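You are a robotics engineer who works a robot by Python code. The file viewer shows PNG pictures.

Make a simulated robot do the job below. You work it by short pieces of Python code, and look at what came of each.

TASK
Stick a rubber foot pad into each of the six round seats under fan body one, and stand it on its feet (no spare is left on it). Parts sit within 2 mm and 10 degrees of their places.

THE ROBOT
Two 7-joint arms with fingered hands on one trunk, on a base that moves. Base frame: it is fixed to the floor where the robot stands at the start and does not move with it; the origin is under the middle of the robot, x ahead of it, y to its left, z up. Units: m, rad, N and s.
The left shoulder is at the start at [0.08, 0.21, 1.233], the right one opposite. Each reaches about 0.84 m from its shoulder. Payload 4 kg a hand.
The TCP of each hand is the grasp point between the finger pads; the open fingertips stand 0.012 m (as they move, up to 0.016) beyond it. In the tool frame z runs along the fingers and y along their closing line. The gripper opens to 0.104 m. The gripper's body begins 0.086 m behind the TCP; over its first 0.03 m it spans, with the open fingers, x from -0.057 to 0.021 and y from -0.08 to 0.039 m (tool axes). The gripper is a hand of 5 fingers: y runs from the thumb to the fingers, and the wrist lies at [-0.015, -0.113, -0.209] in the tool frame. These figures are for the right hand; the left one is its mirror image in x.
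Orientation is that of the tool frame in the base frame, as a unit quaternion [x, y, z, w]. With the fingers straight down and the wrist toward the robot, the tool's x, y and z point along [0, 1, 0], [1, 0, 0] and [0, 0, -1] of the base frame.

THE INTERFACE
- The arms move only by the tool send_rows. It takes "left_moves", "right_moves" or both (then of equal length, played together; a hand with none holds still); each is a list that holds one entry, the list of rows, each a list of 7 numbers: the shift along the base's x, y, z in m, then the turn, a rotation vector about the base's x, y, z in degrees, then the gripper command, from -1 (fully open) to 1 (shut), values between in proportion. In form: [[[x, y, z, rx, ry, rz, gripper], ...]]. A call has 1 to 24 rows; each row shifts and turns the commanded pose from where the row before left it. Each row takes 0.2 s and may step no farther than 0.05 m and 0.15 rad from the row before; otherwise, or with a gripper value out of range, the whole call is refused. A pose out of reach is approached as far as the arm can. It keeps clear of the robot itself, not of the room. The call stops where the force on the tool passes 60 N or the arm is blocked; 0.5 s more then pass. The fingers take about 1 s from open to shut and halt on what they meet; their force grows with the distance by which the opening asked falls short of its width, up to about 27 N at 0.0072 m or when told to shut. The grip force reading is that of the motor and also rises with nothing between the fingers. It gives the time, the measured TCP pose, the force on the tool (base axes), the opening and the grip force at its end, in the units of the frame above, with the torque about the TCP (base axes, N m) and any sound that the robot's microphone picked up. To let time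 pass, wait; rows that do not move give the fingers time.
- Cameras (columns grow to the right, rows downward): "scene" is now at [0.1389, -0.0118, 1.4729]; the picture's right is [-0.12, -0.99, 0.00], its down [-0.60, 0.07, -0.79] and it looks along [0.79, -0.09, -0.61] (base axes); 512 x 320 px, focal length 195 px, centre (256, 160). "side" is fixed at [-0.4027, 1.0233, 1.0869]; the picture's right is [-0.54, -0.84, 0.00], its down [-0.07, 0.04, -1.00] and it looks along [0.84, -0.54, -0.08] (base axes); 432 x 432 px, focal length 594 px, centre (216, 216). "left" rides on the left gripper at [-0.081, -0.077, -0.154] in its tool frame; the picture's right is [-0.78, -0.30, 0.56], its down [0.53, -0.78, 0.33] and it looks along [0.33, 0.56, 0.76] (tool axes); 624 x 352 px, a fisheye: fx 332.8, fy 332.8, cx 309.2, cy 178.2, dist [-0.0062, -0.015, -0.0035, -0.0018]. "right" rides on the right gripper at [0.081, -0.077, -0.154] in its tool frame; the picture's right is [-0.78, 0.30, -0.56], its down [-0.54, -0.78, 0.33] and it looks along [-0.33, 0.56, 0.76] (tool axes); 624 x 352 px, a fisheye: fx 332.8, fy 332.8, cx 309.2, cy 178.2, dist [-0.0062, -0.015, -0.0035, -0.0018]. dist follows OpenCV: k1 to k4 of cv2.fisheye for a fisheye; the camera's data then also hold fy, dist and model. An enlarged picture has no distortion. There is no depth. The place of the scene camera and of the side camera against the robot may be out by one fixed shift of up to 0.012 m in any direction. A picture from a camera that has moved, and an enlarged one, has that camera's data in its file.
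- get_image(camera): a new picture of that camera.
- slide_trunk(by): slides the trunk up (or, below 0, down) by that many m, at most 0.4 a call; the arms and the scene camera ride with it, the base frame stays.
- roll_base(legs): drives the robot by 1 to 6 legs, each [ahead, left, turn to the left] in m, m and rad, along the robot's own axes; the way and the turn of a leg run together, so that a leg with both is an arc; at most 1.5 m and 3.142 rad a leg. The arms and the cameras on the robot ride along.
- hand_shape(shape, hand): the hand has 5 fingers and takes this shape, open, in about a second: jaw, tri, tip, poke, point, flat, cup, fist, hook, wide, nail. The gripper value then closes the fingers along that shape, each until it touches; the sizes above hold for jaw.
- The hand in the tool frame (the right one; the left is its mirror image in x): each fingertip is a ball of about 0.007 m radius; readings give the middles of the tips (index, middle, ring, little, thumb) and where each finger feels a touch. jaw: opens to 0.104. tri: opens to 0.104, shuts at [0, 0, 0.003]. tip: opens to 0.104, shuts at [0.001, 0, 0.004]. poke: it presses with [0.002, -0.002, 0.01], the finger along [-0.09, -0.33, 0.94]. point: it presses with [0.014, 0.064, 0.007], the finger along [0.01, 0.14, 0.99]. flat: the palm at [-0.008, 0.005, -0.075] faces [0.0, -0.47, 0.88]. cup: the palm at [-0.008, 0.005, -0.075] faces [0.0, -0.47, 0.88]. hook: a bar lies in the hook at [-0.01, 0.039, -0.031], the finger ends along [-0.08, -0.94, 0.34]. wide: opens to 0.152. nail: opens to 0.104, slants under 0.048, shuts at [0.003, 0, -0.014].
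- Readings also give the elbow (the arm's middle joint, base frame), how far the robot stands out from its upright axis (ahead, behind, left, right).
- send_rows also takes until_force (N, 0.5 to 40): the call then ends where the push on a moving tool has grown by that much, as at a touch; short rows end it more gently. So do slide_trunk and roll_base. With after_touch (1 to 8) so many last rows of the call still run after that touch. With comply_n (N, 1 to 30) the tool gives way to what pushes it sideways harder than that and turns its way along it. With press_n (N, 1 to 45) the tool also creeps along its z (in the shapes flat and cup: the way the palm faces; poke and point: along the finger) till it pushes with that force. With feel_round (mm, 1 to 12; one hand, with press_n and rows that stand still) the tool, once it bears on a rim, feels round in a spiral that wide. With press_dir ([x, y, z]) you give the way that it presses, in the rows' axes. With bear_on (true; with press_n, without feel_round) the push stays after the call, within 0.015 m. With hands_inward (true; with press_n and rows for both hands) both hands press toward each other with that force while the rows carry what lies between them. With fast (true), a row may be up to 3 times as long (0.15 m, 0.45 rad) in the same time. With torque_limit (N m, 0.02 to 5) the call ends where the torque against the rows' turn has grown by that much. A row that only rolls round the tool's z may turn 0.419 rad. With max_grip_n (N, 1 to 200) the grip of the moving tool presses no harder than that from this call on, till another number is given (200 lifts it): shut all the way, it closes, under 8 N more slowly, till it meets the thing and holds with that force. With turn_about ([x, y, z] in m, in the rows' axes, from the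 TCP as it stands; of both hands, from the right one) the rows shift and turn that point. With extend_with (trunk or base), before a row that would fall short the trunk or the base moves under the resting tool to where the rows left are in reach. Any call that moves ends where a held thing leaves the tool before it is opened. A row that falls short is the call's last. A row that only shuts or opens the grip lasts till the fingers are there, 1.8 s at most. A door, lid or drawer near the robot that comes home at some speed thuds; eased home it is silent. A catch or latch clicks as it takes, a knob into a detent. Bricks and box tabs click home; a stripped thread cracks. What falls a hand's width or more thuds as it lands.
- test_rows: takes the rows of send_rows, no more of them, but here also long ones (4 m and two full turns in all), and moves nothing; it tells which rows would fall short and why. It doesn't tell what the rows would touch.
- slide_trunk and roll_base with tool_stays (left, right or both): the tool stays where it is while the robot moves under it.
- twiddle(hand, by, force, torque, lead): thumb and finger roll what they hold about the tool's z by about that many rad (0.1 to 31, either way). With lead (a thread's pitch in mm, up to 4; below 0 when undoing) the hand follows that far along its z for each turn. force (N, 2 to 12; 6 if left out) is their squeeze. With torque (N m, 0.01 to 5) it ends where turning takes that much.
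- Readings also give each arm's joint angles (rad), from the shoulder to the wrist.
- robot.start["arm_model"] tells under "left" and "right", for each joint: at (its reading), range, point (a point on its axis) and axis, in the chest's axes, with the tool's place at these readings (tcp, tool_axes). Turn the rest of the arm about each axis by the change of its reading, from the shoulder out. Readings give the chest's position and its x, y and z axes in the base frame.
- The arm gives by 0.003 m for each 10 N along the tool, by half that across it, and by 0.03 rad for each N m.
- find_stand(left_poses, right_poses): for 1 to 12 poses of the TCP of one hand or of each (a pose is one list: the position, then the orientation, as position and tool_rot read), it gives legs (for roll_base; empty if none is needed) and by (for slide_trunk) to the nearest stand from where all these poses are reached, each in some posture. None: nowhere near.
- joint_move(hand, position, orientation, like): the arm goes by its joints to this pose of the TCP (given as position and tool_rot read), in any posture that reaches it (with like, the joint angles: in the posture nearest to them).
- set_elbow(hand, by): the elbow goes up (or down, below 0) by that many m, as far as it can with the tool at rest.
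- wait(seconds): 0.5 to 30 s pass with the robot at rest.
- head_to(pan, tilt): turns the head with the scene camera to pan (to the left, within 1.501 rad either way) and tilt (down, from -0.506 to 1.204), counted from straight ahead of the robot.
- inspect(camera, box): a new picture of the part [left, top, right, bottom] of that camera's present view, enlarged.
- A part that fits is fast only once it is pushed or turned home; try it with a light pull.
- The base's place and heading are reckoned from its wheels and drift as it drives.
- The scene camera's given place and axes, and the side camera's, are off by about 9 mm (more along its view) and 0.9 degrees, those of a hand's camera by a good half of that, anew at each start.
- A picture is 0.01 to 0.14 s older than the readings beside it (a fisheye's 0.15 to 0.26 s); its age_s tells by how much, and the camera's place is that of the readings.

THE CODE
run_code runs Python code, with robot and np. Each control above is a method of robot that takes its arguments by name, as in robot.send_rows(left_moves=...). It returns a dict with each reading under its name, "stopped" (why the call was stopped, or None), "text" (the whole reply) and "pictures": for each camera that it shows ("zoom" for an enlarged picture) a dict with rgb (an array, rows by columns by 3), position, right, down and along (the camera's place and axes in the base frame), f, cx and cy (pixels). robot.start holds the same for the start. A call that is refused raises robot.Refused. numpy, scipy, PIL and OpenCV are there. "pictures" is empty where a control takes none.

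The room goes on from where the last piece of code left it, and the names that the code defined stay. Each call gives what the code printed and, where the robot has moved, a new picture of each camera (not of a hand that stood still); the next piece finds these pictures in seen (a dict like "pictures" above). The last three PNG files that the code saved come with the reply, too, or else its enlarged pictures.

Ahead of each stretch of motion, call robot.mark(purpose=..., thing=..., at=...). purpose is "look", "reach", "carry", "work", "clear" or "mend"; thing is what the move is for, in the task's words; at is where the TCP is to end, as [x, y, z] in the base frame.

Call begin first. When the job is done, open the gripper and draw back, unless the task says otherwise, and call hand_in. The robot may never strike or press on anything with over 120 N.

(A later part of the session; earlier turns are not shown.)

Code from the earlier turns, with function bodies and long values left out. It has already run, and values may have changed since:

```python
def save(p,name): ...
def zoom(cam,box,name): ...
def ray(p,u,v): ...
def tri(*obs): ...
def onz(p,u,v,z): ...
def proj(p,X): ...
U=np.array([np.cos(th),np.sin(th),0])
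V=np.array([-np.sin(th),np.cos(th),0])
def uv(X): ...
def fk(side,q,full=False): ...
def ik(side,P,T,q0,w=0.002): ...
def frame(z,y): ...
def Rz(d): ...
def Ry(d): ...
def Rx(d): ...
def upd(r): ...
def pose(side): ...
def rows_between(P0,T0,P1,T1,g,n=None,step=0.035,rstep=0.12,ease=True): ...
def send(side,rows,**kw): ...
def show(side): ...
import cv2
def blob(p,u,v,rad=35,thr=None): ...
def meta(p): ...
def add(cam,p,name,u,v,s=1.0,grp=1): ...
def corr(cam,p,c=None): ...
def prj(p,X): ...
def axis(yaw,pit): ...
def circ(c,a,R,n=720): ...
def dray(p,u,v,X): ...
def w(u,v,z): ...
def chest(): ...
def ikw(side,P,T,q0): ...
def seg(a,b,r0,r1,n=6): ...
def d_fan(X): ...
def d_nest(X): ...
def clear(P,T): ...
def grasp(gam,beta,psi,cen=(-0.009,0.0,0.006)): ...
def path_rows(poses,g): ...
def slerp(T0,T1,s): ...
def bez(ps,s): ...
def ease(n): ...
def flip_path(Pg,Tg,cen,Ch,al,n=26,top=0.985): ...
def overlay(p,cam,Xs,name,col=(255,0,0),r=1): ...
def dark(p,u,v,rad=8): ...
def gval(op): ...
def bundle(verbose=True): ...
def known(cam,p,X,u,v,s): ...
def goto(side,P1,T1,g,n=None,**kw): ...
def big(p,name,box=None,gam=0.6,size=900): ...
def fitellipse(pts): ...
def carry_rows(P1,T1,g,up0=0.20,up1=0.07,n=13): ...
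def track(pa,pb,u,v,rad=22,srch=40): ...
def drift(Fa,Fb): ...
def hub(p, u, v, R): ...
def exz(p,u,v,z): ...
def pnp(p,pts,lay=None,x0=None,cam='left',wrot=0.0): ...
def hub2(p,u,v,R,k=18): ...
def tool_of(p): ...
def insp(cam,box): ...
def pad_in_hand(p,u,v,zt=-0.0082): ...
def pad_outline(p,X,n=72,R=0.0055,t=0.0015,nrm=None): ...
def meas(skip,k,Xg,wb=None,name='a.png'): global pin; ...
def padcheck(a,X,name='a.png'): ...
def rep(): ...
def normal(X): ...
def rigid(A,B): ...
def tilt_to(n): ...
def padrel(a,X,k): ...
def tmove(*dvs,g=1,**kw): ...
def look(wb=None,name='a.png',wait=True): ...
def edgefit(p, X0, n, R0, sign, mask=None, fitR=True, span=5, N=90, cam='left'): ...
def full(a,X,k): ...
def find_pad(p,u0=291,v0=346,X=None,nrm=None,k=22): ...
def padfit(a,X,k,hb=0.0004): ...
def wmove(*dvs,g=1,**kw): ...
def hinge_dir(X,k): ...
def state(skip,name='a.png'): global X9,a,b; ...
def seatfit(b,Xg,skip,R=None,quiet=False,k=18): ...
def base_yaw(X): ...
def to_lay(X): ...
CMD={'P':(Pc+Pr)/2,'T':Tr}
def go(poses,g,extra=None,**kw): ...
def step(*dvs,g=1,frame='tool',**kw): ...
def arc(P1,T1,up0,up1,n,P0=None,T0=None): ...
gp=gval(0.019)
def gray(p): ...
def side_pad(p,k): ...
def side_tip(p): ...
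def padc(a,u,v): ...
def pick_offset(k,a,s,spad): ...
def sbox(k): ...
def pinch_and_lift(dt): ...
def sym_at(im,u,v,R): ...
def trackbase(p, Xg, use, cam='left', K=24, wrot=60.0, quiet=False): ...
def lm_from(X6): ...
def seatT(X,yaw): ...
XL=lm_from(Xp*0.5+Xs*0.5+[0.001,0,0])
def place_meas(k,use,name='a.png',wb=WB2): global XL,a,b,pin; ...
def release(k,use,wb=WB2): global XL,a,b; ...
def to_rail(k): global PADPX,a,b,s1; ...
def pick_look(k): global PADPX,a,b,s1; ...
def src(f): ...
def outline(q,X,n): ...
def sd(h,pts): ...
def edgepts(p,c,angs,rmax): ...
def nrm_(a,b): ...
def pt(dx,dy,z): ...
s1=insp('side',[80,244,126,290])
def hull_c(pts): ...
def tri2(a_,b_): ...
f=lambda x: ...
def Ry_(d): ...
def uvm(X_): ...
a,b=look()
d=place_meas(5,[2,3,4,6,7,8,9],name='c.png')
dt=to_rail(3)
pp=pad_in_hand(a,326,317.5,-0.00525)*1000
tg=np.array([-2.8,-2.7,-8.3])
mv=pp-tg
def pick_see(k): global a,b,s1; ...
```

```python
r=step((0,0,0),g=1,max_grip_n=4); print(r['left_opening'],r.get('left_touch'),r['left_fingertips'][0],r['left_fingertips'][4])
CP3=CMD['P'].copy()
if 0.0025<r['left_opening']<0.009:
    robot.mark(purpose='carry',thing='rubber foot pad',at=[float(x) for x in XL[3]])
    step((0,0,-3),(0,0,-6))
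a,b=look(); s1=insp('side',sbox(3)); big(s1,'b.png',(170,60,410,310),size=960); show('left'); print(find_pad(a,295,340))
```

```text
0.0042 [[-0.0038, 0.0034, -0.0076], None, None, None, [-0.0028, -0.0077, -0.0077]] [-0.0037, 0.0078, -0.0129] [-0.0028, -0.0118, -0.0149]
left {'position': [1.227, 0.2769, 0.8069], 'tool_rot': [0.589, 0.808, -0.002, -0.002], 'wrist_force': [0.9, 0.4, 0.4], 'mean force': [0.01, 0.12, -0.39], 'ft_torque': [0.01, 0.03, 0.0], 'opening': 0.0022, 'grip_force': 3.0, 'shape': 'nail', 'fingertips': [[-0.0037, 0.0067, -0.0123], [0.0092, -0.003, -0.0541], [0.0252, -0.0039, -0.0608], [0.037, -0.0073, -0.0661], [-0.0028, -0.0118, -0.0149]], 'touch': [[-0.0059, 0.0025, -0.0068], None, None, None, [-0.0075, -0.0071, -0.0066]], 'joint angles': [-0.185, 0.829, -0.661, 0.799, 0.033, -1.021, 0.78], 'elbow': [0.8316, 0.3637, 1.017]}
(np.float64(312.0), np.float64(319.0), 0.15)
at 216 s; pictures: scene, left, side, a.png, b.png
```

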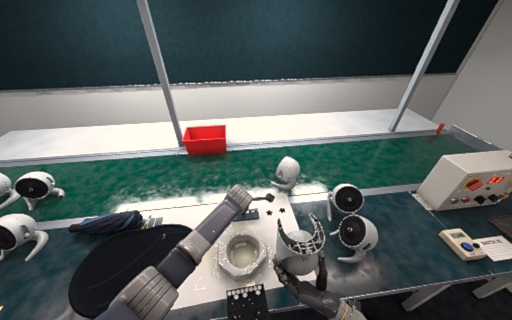

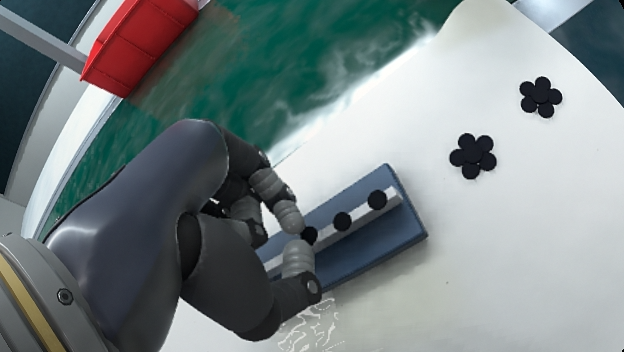

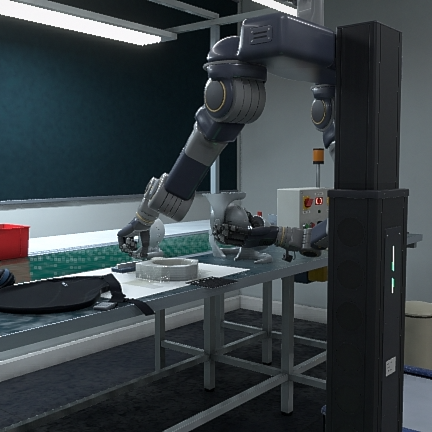

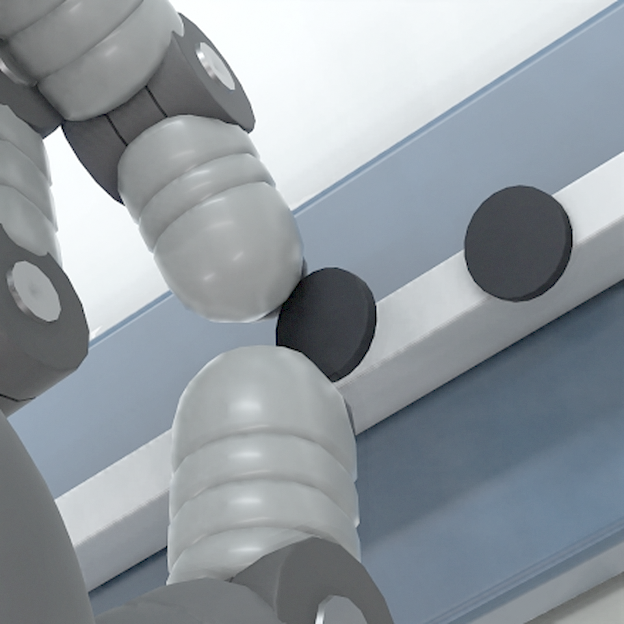

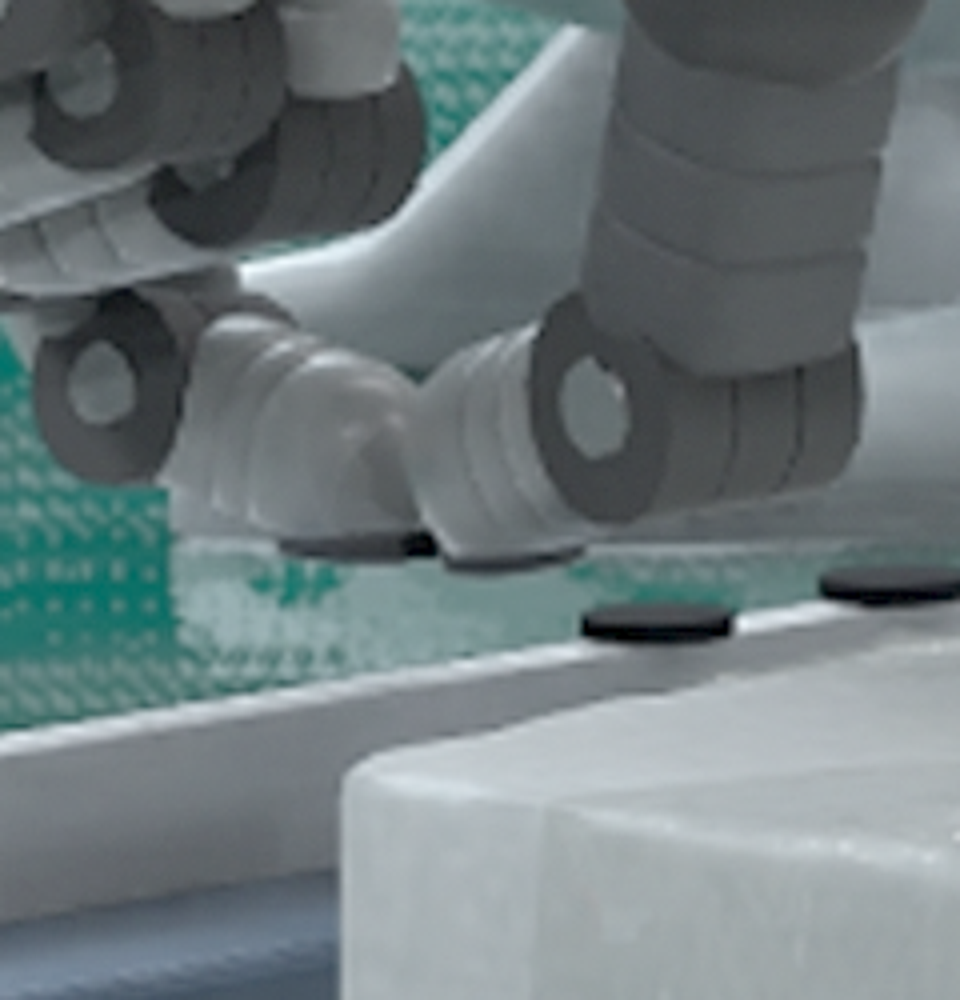

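```python
pp=pad_in_hand(a,326,324,-0.0072)*1000; print(pp)
robot.mark(purpose='mend',thing='rubber foot pad',at=[float(x) for x in CP3])
dy=-3.3-pp[1]
r=step((2,dy/2,4.5),(2,dy/2,4.0),(0,0,0)); print(r['left_opening'],r.get('left_touch'))
g12=gval(0.014)
r=step((0,0,0),g=g12)
pick_see(3); show('left')
```

```text
[-6.4009 -3.9879 -7.2   ]
0.0022 [[-0.0061, 0.0027, -0.0056], None, None, None, [-0.0071, -0.0076, -0.0071]]
px 329.1 328.4 at z=-8.3: [-7.16 -5.11 -8.3 ]
left {'position': [1.2277, 0.2796, 0.7982], 'tool_rot': [0.589, 0.808, -0.002, -0.002], 'wrist_force': [0.9, 0.5, 0.0], 'mean force': [-0.49, 0.13, 0.09], 'ft_torque': [-0.01, 0.0, 0.02], 'opening': 0.0149, 'grip_force': 0.0, 'shape': 'nail', 'fingertips': [[-0.0022, 0.0157, -0.0146], [0.0091, -0.0039, -0.0473], [0.0253, -0.0082, -0.055], [0.0362, -0.0079, -0.0616], [-0.0023, -0.0148, -0.0143]], 'joint angles': [-0.18, 0.822, -0.661, 0.782, 0.03, -0.997, 0.778], 'elbow': [0.8277, 0.3638, 1.0123]}
at 219 s; pictures: scene, left, side, a.png, b.png
```

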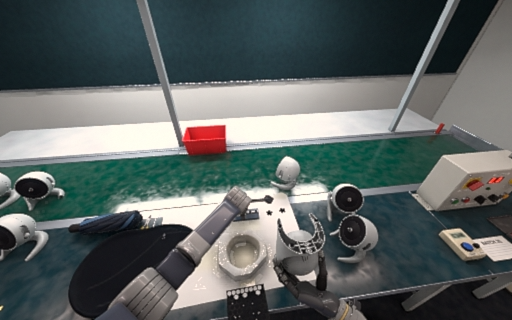

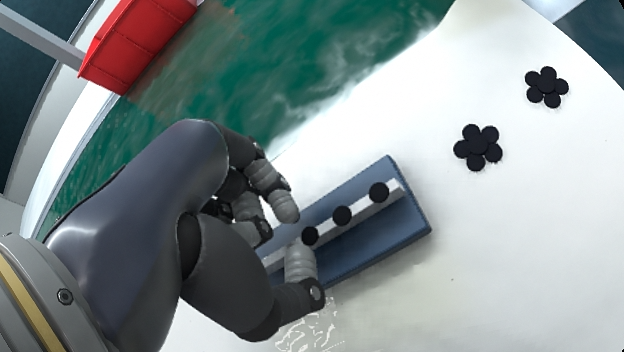

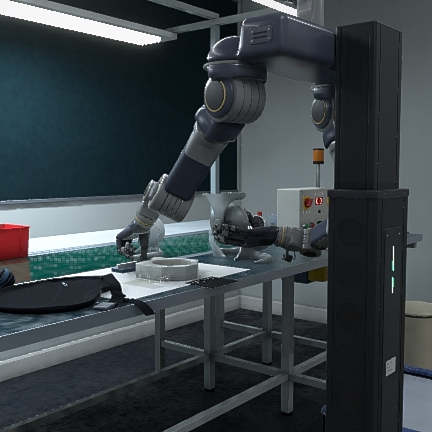

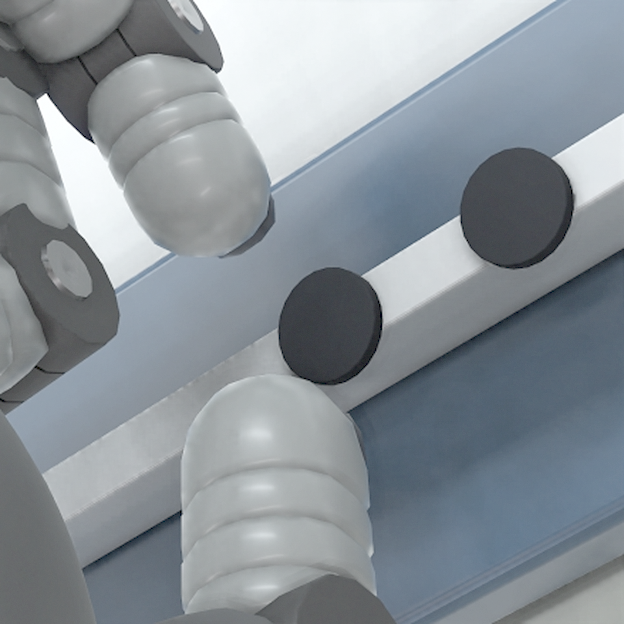

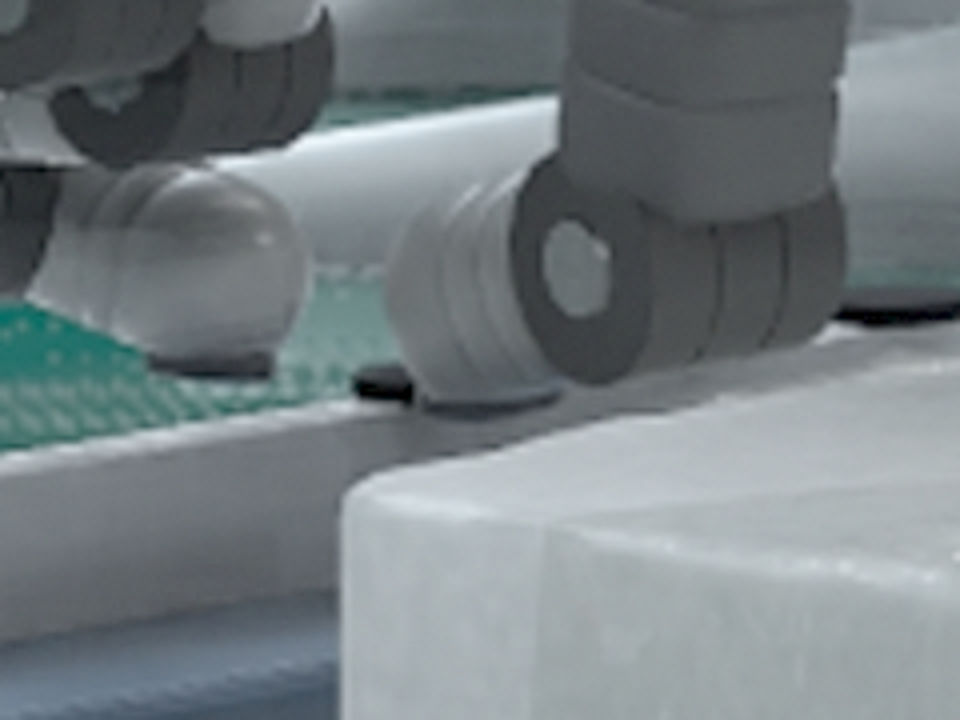

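```python
pp=pad_in_hand(a,329.1,328.4,-0.0069)*1000; tg=np.array([-0.5,-3.0,-8.15]); mv=pp-tg; print(pp,mv)
step(tuple(mv*0.5),tuple(mv*0.5),g=g12)
pick_see(3); show('left')
```

```text
[-6.4094 -4.4016 -6.9   ] [-5.9094 -1.4016  1.25  ]
px 269.2 329.4 at z=-8.3: [-0.92 -1.89 -8.3 ]
left {'position': [1.2263, 0.2745, 0.7965], 'tool_rot': [0.589, 0.808, -0.002, -0.002], 'wrist_force': [0.0, 0.3, -0.4], 'mean force': [0.39, -0.21, 0.14], 'ft_torque': [0.0, 0.0, 0.02], 'opening': 0.0149, 'grip_force': 0.0, 'shape': 'nail', 'fingertips': [[-0.0022, 0.0157, -0.0146], [0.0091, -0.0039, -0.0473], [0.0253, -0.0082, -0.055], [0.0362, -0.0079, -0.0616], [-0.0023, -0.0148, -0.0143]], 'joint angles': [-0.195, 0.824, -0.661, 0.773, 0.024, -0.997, 0.792], 'elbow': [0.8321, 0.3569, 1.0141]}
at 220 s; pictures: scene, left, side, a.png, b.png
```

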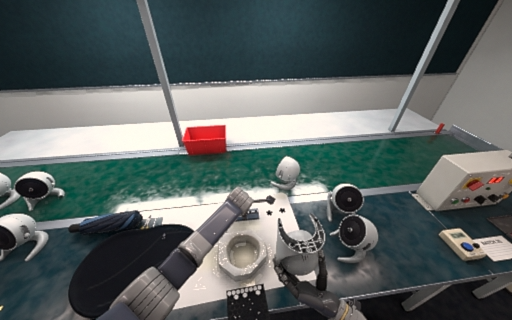

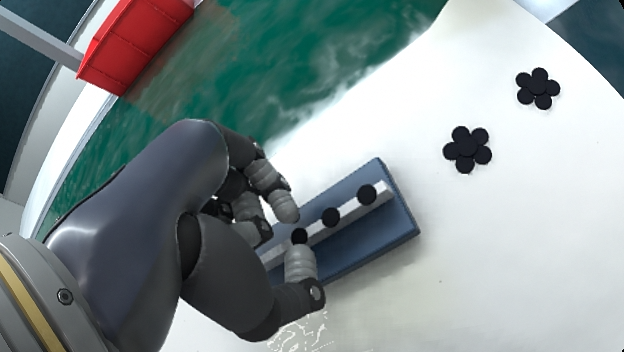

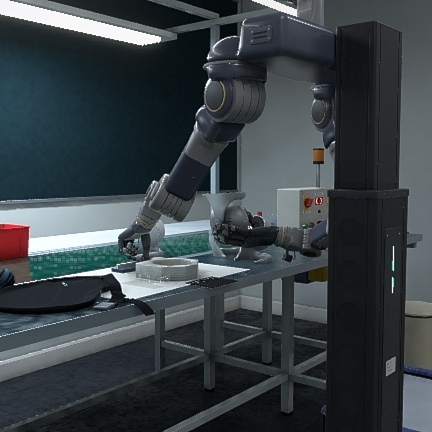

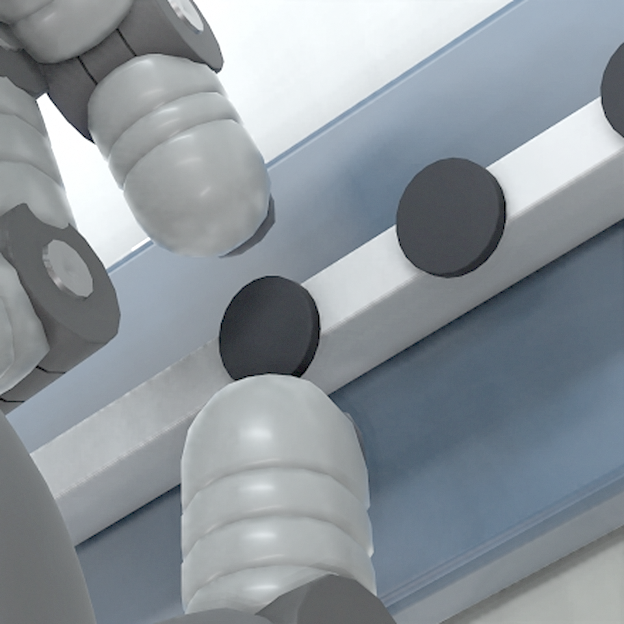

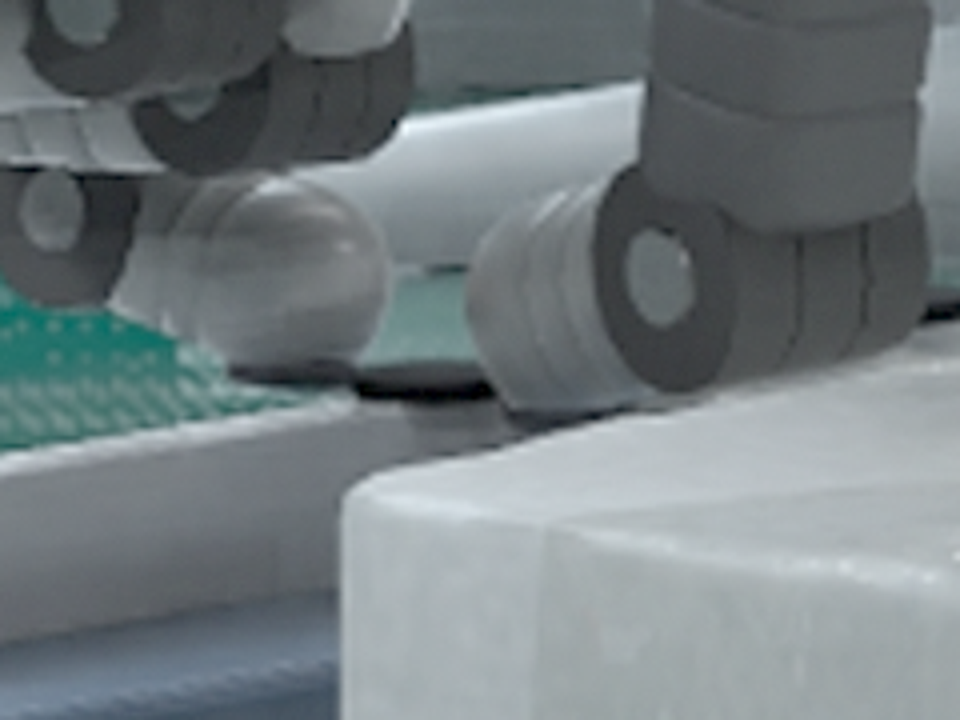

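```python
r=step((0,0,0),g=1,max_grip_n=4); print(r['left_opening'],r.get('left_touch'),r['left_fingertips'][0],r['left_fingertips'][4])
CP3b=CMD['P'].copy()
if 0.002<r['left_opening']<0.009:
    robot.mark(purpose='carry',thing='rubber foot pad',at=[float(x) for x in XL[3]])
    step((0,0,-3),(0,0,-6))
a,b=look(); s1=insp('side',sbox(3)); big(s1,'b.png',(170,60,410,310),size=960); show('left'); print(find_pad(a,305,335))
```

```text
0.0056 [[-0.0019, 0.0025, -0.0082], None, None, None, [-0.0019, -0.0072, -0.0102]] [-0.0042, 0.0087, -0.0141] [-0.0026, -0.0121, -0.016]
left {'position': [1.2263, 0.2746, 0.8059], 'tool_rot': [0.589, 0.808, -0.002, -0.002], 'wrist_force': [0.1, 0.5, -0.1], 'mean force': [-0.15, 0.05, 0.39], 'ft_torque': [0.0, 0.04, -0.01], 'opening': 0.0055, 'grip_force': 3.6, 'shape': 'nail', 'fingertips': [[-0.0042, 0.0087, -0.0141], [0.008, -0.0039, -0.0552], [0.0249, -0.0059, -0.0619], [0.0364, -0.0075, -0.0682], [-0.0026, -0.0121, -0.016]], 'touch': [[-0.0024, 0.0031, -0.0079], None, None, None, [-0.0027, -0.0072, -0.0087]], 'joint angles': [-0.192, 0.829, -0.658, 0.798, 0.028, -1.023, 0.785], 'elbow': [0.8329, 0.3631, 1.018]}
(np.float64(283.0), np.float64(345.0), 0.25)
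at 223 s; pictures: scene, left, side, a.png, b.png
```

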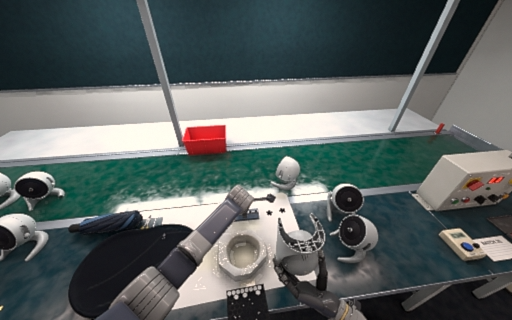

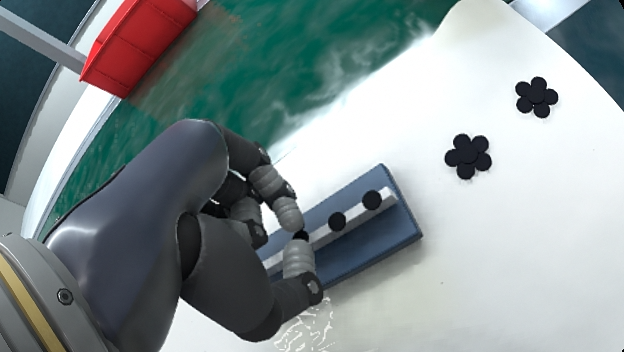

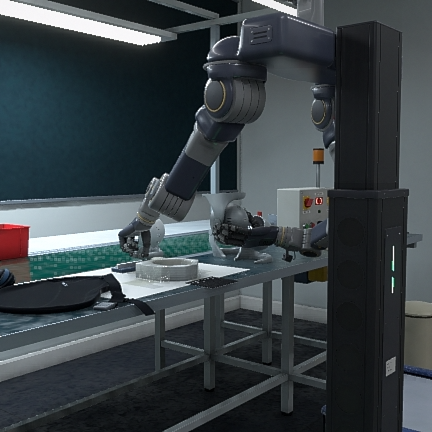

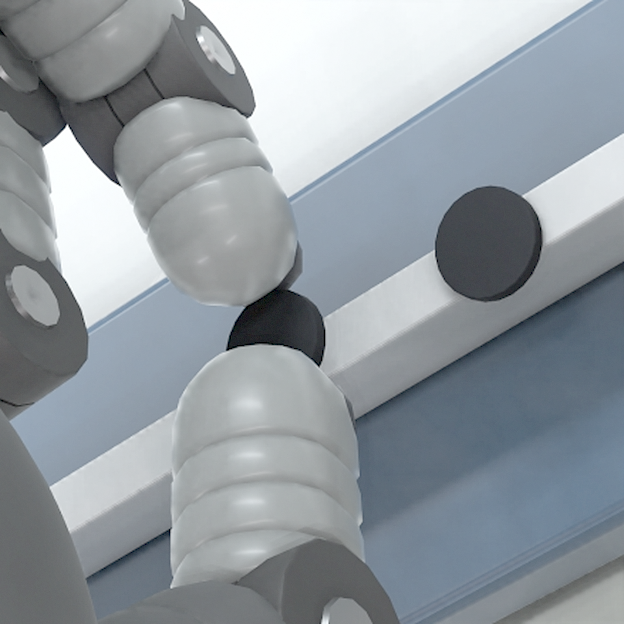

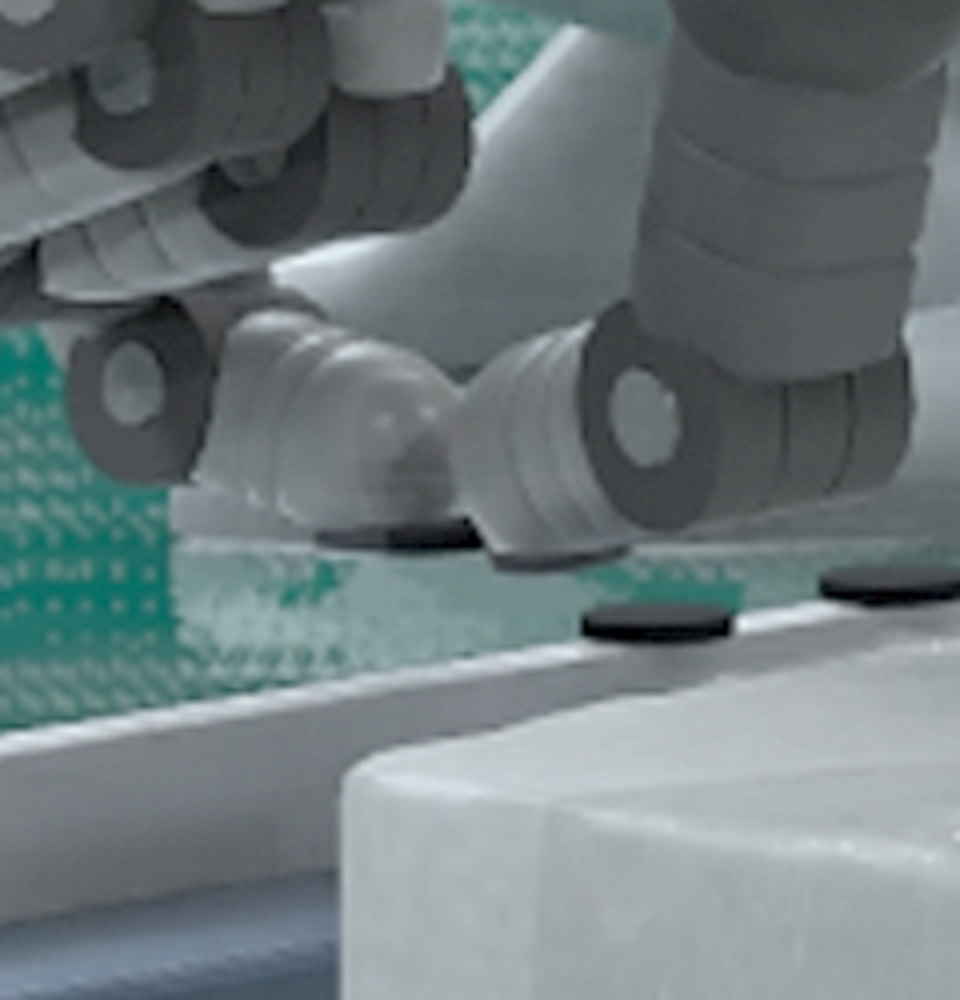

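```python
if '_fp' not in globals(): _fp=find_pad
HOLD=[278,343]
def find_pad(p,u0=291,v0=346,*aa,**kw):
    if (u0,v0)==(300,346): u0,v0=HOLD
    return _fp(p,u0,v0,*aa,**kw)
f_=find_pad(a,300,346); print(f_)
ZT=-0.0083; pin=pad_in_hand(a,f_[0],f_[1],ZT); print(pin)
PICKC=CP3b+np.array([0,0,0.0015])+0.0007*U+0.001*V; PICKK=3
def carry(k,yaw):
    Tk=seatT(XL,yaw); P1=XL[k]+np.array([0,0,0.011])-Tk@pin
    robot.mark(purpose='carry',thing='rubber foot pad',at=[float(x) for x in P1])
    ps=arc(P1,Tk,np.array([0,0,0.24]),np.array([0.01,0.01,0.08]),14)
    t=robot.test_rows(left_moves=[path_rows([(CMD['P'],CMD['T'])]+ps,1)]); assert 'every row' in t['text'],t['text']
    r=go(ps,1); print(r['stopped'],r['left_opening'])
carry(3,-20)
d=place_meas(3,[2,3,4,6,7,8,9]); print(d)
```

```text
(np.float64(275.5), np.float64(348.5), 0.75)
[-0.001  -0.004  -0.0083]
None 0.0055
used [2, 6, 7, 8, 9] moved [ 4.3 -5.4  0.1] [1.7  0.94 0.84] res 13.02 n [ 0.043 -0.018  0.999]
need mm [-5.41  5.71 13.28] pad px (276.0, 347.5, 0.7) top-bot [-0.4  -0.53] n in tool [-0.029  0.018 -0.999] F [0.23, 0.25, 0.26]
[-5.4085  5.7102 13.2848]
at 227 s; pictures: scene, left, side, a.png
```

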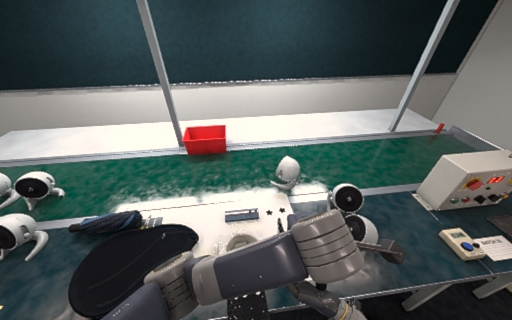

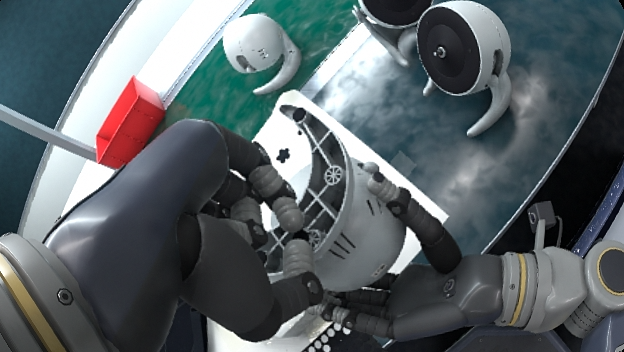

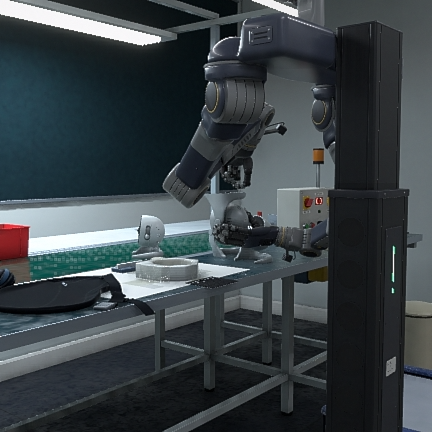

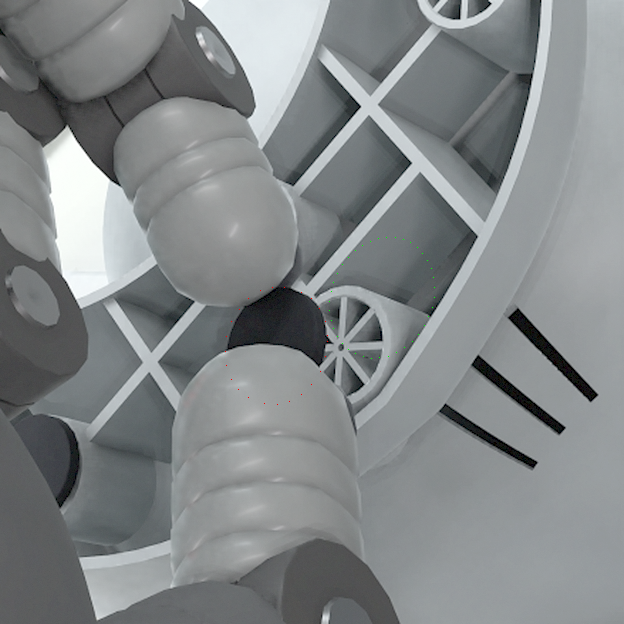

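```python
src(trackbase); src(pnp); src(place_meas)
big(b,'b.png',size=936)
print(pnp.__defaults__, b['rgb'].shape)
```

```text
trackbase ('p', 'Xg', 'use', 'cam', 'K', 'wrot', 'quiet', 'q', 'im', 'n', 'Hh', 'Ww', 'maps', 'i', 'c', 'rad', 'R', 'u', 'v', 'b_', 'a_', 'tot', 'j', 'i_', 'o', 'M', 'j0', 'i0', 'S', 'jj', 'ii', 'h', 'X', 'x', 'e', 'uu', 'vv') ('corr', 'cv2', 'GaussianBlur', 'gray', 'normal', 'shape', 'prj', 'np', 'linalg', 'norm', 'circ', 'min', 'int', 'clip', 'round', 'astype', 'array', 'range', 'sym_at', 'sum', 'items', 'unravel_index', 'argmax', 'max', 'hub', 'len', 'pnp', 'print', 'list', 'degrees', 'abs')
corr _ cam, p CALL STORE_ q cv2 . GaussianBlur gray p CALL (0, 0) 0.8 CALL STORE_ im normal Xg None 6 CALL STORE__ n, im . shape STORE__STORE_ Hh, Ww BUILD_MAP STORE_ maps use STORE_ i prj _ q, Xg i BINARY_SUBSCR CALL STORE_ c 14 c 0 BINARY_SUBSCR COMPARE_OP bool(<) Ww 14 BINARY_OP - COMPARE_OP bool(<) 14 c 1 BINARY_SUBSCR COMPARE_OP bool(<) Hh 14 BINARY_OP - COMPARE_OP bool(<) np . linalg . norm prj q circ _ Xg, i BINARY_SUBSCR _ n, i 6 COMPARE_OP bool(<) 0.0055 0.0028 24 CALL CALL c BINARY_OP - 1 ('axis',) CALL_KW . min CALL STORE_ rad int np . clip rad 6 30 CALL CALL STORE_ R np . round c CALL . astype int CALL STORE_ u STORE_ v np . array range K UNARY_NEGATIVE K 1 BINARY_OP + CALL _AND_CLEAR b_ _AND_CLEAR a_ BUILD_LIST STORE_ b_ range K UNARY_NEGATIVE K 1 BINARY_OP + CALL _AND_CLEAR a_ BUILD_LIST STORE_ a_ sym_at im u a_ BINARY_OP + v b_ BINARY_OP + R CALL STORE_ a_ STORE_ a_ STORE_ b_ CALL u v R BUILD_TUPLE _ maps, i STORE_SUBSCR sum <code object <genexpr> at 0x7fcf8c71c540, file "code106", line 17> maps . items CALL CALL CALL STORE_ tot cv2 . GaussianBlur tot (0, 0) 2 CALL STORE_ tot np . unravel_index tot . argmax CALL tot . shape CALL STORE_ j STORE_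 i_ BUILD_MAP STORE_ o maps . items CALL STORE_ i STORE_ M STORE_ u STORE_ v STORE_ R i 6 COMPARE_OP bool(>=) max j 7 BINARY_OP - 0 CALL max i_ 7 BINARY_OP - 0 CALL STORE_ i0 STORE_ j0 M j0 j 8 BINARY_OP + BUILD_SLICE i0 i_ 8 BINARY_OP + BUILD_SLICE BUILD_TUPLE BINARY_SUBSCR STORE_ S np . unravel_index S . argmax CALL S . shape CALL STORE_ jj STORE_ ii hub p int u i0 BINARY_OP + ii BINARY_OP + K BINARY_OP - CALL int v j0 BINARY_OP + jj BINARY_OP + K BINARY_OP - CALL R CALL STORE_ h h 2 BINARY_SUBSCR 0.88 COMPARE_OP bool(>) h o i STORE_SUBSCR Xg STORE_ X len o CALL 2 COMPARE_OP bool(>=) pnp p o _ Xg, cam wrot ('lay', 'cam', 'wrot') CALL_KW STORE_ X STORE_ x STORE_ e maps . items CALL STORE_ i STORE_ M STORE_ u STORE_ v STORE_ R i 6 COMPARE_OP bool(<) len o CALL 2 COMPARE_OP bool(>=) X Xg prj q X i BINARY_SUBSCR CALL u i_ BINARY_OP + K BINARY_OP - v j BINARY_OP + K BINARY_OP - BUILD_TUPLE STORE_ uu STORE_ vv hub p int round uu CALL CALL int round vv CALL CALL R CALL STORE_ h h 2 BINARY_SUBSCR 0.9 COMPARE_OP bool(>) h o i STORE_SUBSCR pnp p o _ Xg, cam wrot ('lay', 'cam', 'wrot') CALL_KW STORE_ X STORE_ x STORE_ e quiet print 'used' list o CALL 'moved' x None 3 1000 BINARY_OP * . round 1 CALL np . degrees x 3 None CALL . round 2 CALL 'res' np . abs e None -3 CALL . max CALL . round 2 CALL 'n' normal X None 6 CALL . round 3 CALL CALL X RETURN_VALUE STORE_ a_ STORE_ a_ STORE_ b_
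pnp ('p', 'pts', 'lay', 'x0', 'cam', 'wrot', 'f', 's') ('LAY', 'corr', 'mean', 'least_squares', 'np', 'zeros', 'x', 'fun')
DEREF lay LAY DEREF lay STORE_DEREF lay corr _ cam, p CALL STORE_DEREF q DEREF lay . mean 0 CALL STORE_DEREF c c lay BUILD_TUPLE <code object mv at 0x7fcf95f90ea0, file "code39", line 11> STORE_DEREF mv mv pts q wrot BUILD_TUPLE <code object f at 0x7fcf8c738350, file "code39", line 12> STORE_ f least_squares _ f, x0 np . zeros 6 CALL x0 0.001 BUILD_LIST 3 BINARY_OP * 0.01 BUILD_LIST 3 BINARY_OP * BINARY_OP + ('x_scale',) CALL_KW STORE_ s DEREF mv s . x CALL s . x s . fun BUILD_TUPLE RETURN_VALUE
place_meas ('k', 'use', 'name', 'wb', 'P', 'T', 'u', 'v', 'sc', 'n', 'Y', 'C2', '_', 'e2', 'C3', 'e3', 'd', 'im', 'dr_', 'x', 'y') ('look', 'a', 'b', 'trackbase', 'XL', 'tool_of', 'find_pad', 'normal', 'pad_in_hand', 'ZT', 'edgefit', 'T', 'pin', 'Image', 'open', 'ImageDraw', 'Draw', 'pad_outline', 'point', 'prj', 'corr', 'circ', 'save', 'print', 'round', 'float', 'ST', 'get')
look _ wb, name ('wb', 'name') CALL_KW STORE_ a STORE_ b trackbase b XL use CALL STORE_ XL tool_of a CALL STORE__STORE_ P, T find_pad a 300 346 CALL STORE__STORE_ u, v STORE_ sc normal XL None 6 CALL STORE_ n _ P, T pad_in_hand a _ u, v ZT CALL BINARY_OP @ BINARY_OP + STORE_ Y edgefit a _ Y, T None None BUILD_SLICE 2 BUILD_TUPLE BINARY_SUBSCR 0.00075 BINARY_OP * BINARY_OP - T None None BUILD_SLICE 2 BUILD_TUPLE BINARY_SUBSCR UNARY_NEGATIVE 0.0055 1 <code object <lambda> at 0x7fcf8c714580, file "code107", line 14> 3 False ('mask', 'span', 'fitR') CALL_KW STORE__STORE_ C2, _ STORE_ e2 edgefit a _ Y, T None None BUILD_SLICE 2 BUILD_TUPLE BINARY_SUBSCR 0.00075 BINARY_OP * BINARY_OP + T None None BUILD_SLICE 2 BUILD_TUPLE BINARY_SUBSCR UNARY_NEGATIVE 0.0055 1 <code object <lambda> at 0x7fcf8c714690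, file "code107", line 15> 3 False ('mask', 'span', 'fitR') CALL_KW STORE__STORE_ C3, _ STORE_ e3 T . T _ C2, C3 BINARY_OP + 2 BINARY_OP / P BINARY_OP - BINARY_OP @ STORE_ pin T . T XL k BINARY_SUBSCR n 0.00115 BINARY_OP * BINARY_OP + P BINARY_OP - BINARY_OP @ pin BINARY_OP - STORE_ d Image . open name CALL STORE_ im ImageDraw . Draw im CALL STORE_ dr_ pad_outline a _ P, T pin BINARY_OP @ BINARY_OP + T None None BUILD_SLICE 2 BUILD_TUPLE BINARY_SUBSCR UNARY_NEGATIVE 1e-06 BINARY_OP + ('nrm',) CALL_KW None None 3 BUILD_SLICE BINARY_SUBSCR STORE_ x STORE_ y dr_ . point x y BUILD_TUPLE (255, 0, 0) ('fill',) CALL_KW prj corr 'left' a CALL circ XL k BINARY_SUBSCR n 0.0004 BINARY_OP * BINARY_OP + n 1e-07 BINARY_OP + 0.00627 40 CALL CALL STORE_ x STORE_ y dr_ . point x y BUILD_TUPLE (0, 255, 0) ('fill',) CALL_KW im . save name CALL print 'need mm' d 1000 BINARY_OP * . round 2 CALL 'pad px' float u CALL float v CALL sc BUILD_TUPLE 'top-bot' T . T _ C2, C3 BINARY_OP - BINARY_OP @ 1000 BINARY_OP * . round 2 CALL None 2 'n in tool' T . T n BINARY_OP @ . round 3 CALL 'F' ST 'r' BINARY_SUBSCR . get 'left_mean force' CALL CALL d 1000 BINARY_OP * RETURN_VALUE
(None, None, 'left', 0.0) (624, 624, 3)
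at 227 s; pictures: b.png
```

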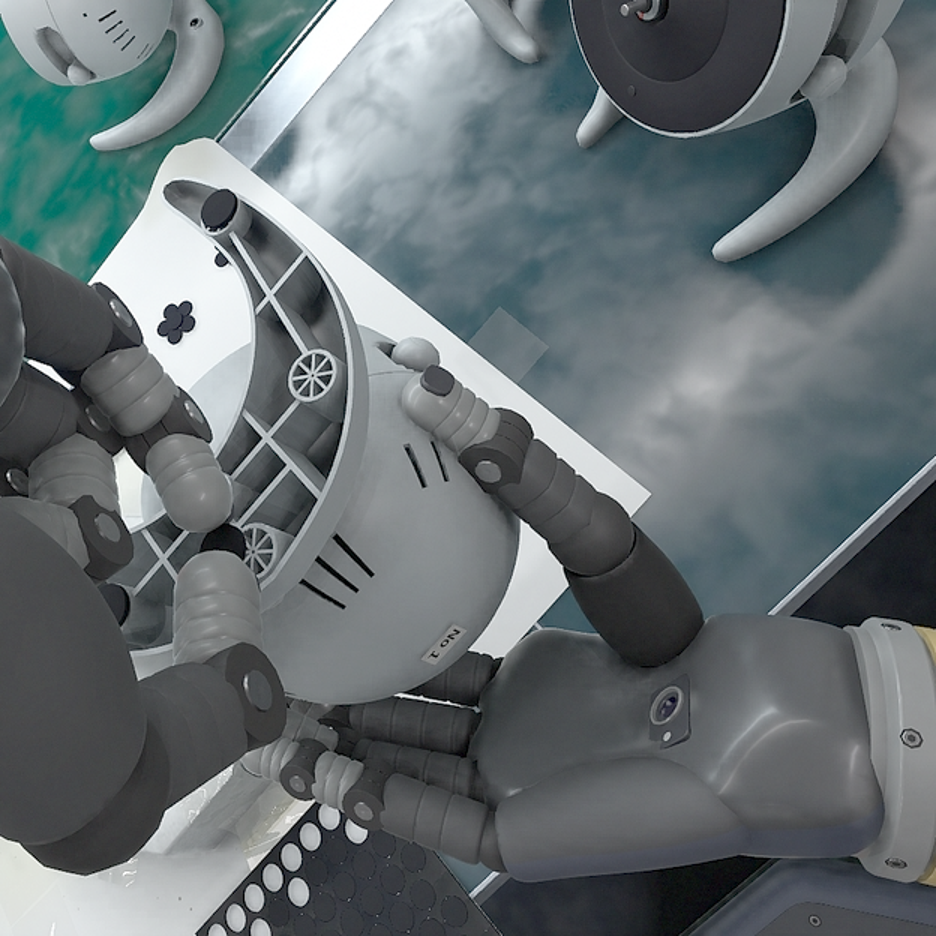

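```python
man={4:(313,376,13),3:(252,551,8),8:(269,295,7),7:(266,438,7),6:(162,558,7)}
o={i:hub(b,int(round(u_/1.5)),int(round(v_/1.5)),R_) for i,(u_,v_,R_) in man.items()}; print(o)
X_,x_,e_=pnp(b,o,lay=XL,wrot=5.0); print(x_,np.abs(e_[:-3]).max(),normal(X_[:6]),base_yaw(X_))
XL=trackbase(b,X_,[3,4,6,7,8],K=8)
def need(k):
    P,T=tool_of(a); n=normal(XL[:6]); return (T.T@(XL[k]+n*0.00115-P)-pin)*1000
print(need(3), XL[3], pin)
_tb=trackbase
```

```text
{4: (207.9161560058594, 249.84389343261716, np.float64(0.98)), 3: (169.66726074218747, 369.20581054687494, np.float64(0.33)), 8: (179.5208587646484, 196.3581726074219, np.float64(0.99)), 7: (177.46841125488285, 291.17407836914066, np.float64(0.96)), 6: (108.24532470703126, 372.0552978515625, np.float64(0.96))}
[-0.003   0.005   0.0017 -0.0167 -0.0234 -0.0252] 0.8994235543306104 [ 0.0198 -0.0024  0.9998] 20.733634079654237
used [4, 6, 7, 8] moved [-0.5 -0.2 -0.1] [ 0.08 -0.48 -0.24] res 3.7 n [ 0.011 -0.004  1.   ]
[ 0.396   2.0622 12.5633] [0.999  0.0548 1.015 ] [-0.0011 -0.0037 -0.0083]
at 227 s; pictures: none, as the robot has not moved
```

```python
def trk2(p,Xg,use,K=16,extra=None,wrot=30.0):
    q=corr('left',p); im=cv2.GaussianBlur(gray(p),(0,0),0.8); n=normal(Xg[:6]); maps={}
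    for i in use:
        c=prj(q,Xg[i]); rad=np.linalg.norm(prj(q,circ(Xg[i],n+1e-7,0.0055 if i<6 else 0.0028,24))-c,axis=1).min()
        R_=int(np.clip(rad,6,30)); u,v=np.round(c).astype(int)
        maps[i]=(np.array([[sym_at(im,u+a_,v+b_,R_) for a_ in range(-K-3,K+4)] for b_ in range(-K-3,K+4)]),u,v,R_)
    from scipy.ndimage import maximum_filter
    tot=sum(maximum_filter(np.clip(M,0,1)**6,5)*(2 if i<6 else 1) for i,(M,_,_,_) in maps.items())
    tot=cv2.GaussianBlur(tot,(0,0),1.0)[3:-3,3:-3]; j,i_=np.unravel_index(tot.argmax(),tot.shape); o={}
    for i,(M,u,v,R_) in maps.items():
        S=M[j:j+7,i_:i_+7]; jj,ii=np.unravel_index(S.argmax(),S.shape)
        h=hub(p,int(u+i_+ii-K-3),int(v+j+jj-K-3),R_)
        if h[2]>0.88 and abs(h[0]-(u+i_-K))<5 and abs(h[1]-(v+j-K))<5: o[i]=h
    X,x,e=pnp(p,o,lay=Xg,wrot=wrot)
    print('used',{i:round(float(h[2]),2) for i,h in o.items()},'moved',(x[:3]*1000).round(1),np.degrees(x[3:]).round(2),'res',np.abs(e[:-3]).reshape(-1,2).max(1).round(1),'n',normal(X[:6]).round(3))
    return X
XL=trk2(b,X_,[4,6,7,8],K=6)
print(need(3), prj(corr('left',a),XL[3]), prj(corr('left',a),XL[7]), prj(corr('left',a),XL[6]))
print(hub(a,341,347,14),hub(a,370,105,16),hub(a,151,362,16)); src(hub)
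```

```text
used {4: 0.98, 6: 0.96, 7: 0.98, 8: 0.99} moved [-0.4 -0.1 -0.2] [ 0.25 -1.02 -0.38] res [2.1 1.4 3.6 0.5] n [ 0.002 -0.007  1.   ]
[ 0.5158  2.1291 12.9108] [346.4783 354.7329] [372.8414 110.2762] [152.1383 365.5723]
(340.37284622192396, 346.9065200805664, np.float64(0.88)) (369.28007812500005, 105.04453125, np.float64(0.95)) (149.80228271484378, 361.826873779297, np.float64(0.96))
hub ('p', 'u', 'v', 'R', 'minimize', 'best', 's') ('cv2', 'GaussianBlur', 'np', 'array', 'astype', 'mean', 'mgrid', 'scipy.optimize', 'minimize', 'max', 'min', 'range', 'float', 'x', 'round', 'fun')
cv2 . GaussianBlur np . array p 'rgb' BINARY_SUBSCR CALL . astype 'float32' CALL . mean 2 CALL (0, 0) 0.8 CALL STORE_DEREF im np . mgrid R UNARY_NEGATIVE R 1 BINARY_OP + BUILD_SLICE R UNARY_NEGATIVE R 1 BINARY_OP + BUILD_SLICE BUILD_TUPLE BINARY_SUBSCR . astype 'float32' CALL STORE_DEREF yy STORE_DEREF xx DEREF xx 2 BINARY_OP ** DEREF yy 2 BINARY_OP ** BINARY_OP + _ R, R BINARY_OP * COMPARE_OP <= STORE_DEREF m im m xx yy BUILD_TUPLE <code object c at 0x7fcf96721e30, file "code37", line 6> STORE_DEREF c 0 ('minimize',) STORE_ minimize max 3 R 3 BINARY_OP // CALL STORE_DEREF k min c k u v BUILD_TUPLE <code object <genexpr> at 0x7fcf95f90d50, file "code37", line 11> range DEREF k UNARY_NEGATIVE DEREF k 1 BINARY_OP + CALL CALL CALL STORE_ best minimize DEREF c best 1 None 'Nelder-Mead' np . array best 1 None BUILD_LIST 3 BINARY_OP * float CALL 0 0 BUILD_LIST 0.6 0 BUILD_LIST 0 0.6 BUILD_LIST BUILD_LIST BINARY_OP + 0.05 ('initial_simplex', 'xatol') BUILD__KEY_MAP ('method', 'options') CALL_KW STORE_ s float s . x 0 BINARY_SUBSCR CALL float s . x 1 BINARY_SUBSCR CALL round s . fun UNARY_NEGATIVE 2 CALL BUILD_TUPLE RETURN_VALUE
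at 227 s; pictures: none, as the robot has not moved
```

```python
def a2b(u,v):
    o_,d_=ray(a,u,v); return tuple(prj(b,np.array(b['position'])+d_*0.2))+(1.0,)
o={4:(207.9,249.8,1),8:(179.5,196.4,1),3:a2b(340.4,346.9),7:a2b(369.3,105.0),6:a2b(149.8,361.8)}; print(o)
XL,x_,e_=pnp(b,o,lay=XL,wrot=10.0); print(x_.round(4),np.abs(e_[:-3]).reshape(-1,2).max(1).round(2),normal(XL[:6]),base_yaw(XL))
print(need(3))
def trk2(p,Xg,use,K=16,wrot=30.0):
    q=corr('left',p); im=cv2.GaussianBlur(gray(p),(0,0),0.8); n=normal(Xg[:6]); maps={}
    for i in use:
        c=prj(q,Xg[i]); rad=np.linalg.norm(prj(q,circ(Xg[i],n+1e-7,0.0055 if i<6 else 0.0036,24))-c,axis=1).min()
        R_=int(np.clip(rad,7,30)); u,v=np.round(c).astype(int)
        maps[i]=(np.array([[sym_at(im,u+a_,v+b_,R_) for a_ in range(-K-3,K+4)] for b_ in range(-K-3,K+4)]),u,v,R_)
    from scipy.ndimage import maximum_filter
    tot=sum(maximum_filter(np.clip(M,0,1)**6,3)*(3 if i<6 else 1) for i,(M,_,_,_) in maps.items())
    tot=cv2.GaussianBlur(tot,(0,0),1.0)[3:-3,3:-3]; j,i_=np.unravel_index(tot.argmax(),tot.shape); o={}
    for i,(M,u,v,R_) in maps.items():
        h=hub(p,int(u+i_-K),int(v+j-K),R_)
        if h[2]>0.85 and abs(h[0]-(u+i_-K))<4 and abs(h[1]-(v+j-K))<4: o[i]=h
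    X,x,e=pnp(p,o,lay=Xg,wrot=wrot); res=np.abs(e[:-3]).reshape(-1,2).max(1)
    print('used',{i:round(float(h[2]),2) for i,h in o.items()},'moved',(x[:3]*1000).round(1),np.degrees(x[3:]).round(2),'res',res.round(1),'n',normal(X[:6]).round(3))
    if res.max()>2.5 or len(o)<3: print('TRACK DOUBTFUL')
    return X
X2=trk2(b,XL,[4,6,7,8],K=10); print(((X2-XL)[3]*1000).round(2))
```

```text
{4: (207.9, 249.8, 1), 8: (179.5, 196.4, 1), 3: (np.float64(168.68087805222194), np.float64(367.68908332577826), 1.0), 7: (np.float64(177.7805816511543), np.float64(291.5137488496181), 1.0), 6: (np.float64(108.65607856077902), np.float64(372.3802000169188), 1.0)}
[ 0.0006  0.0003 -0.0003 -0.0117  0.0332  0.0098] [0.14 0.05 0.03 0.18 0.04] [0.0352 0.005  0.9994] 20.910770400134226
[ 0.485   2.8779 12.1406]
used {4: 0.98, 6: 0.96, 7: 0.95, 8: 0.99} moved [ 0.1  0.1 -0. ] [ 0.15  0.12 -0.06] res [0.  0.  0.1 0. ] n [0.037 0.002 0.999]
[0.14 0.09 0.03]
at 227 s; pictures: none, as the robot has not moved
```

```python
trackbase=lambda p,Xg,use,**kw: trk2(p,Xg,use)
step((0.3,1.5,4.5),(0.2,1.2,3.5),(0,0,1.5))
d=place_meas(3,[4,6,7,8]); print(d)
```

```text
used {4: 0.98, 6: 0.98, 7: 0.88, 8: 0.99} moved [ 0.6 -0.4 -1. ] [0.27 0.22 0.08] res [0.  0.1 0.1 0.1] n [0.039 0.    0.999]
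need mm [-0.98  0.95  2.19] pad px (276.5, 346.5, 0.63) top-bot [-0.28 -0.6 ] n in tool [-0.008  0.016 -1.   ] F [0.0, -0.2, -0.26]
[-0.9783  0.9531  2.1918]
at 228 s; pictures: scene, left, side, a.png
```

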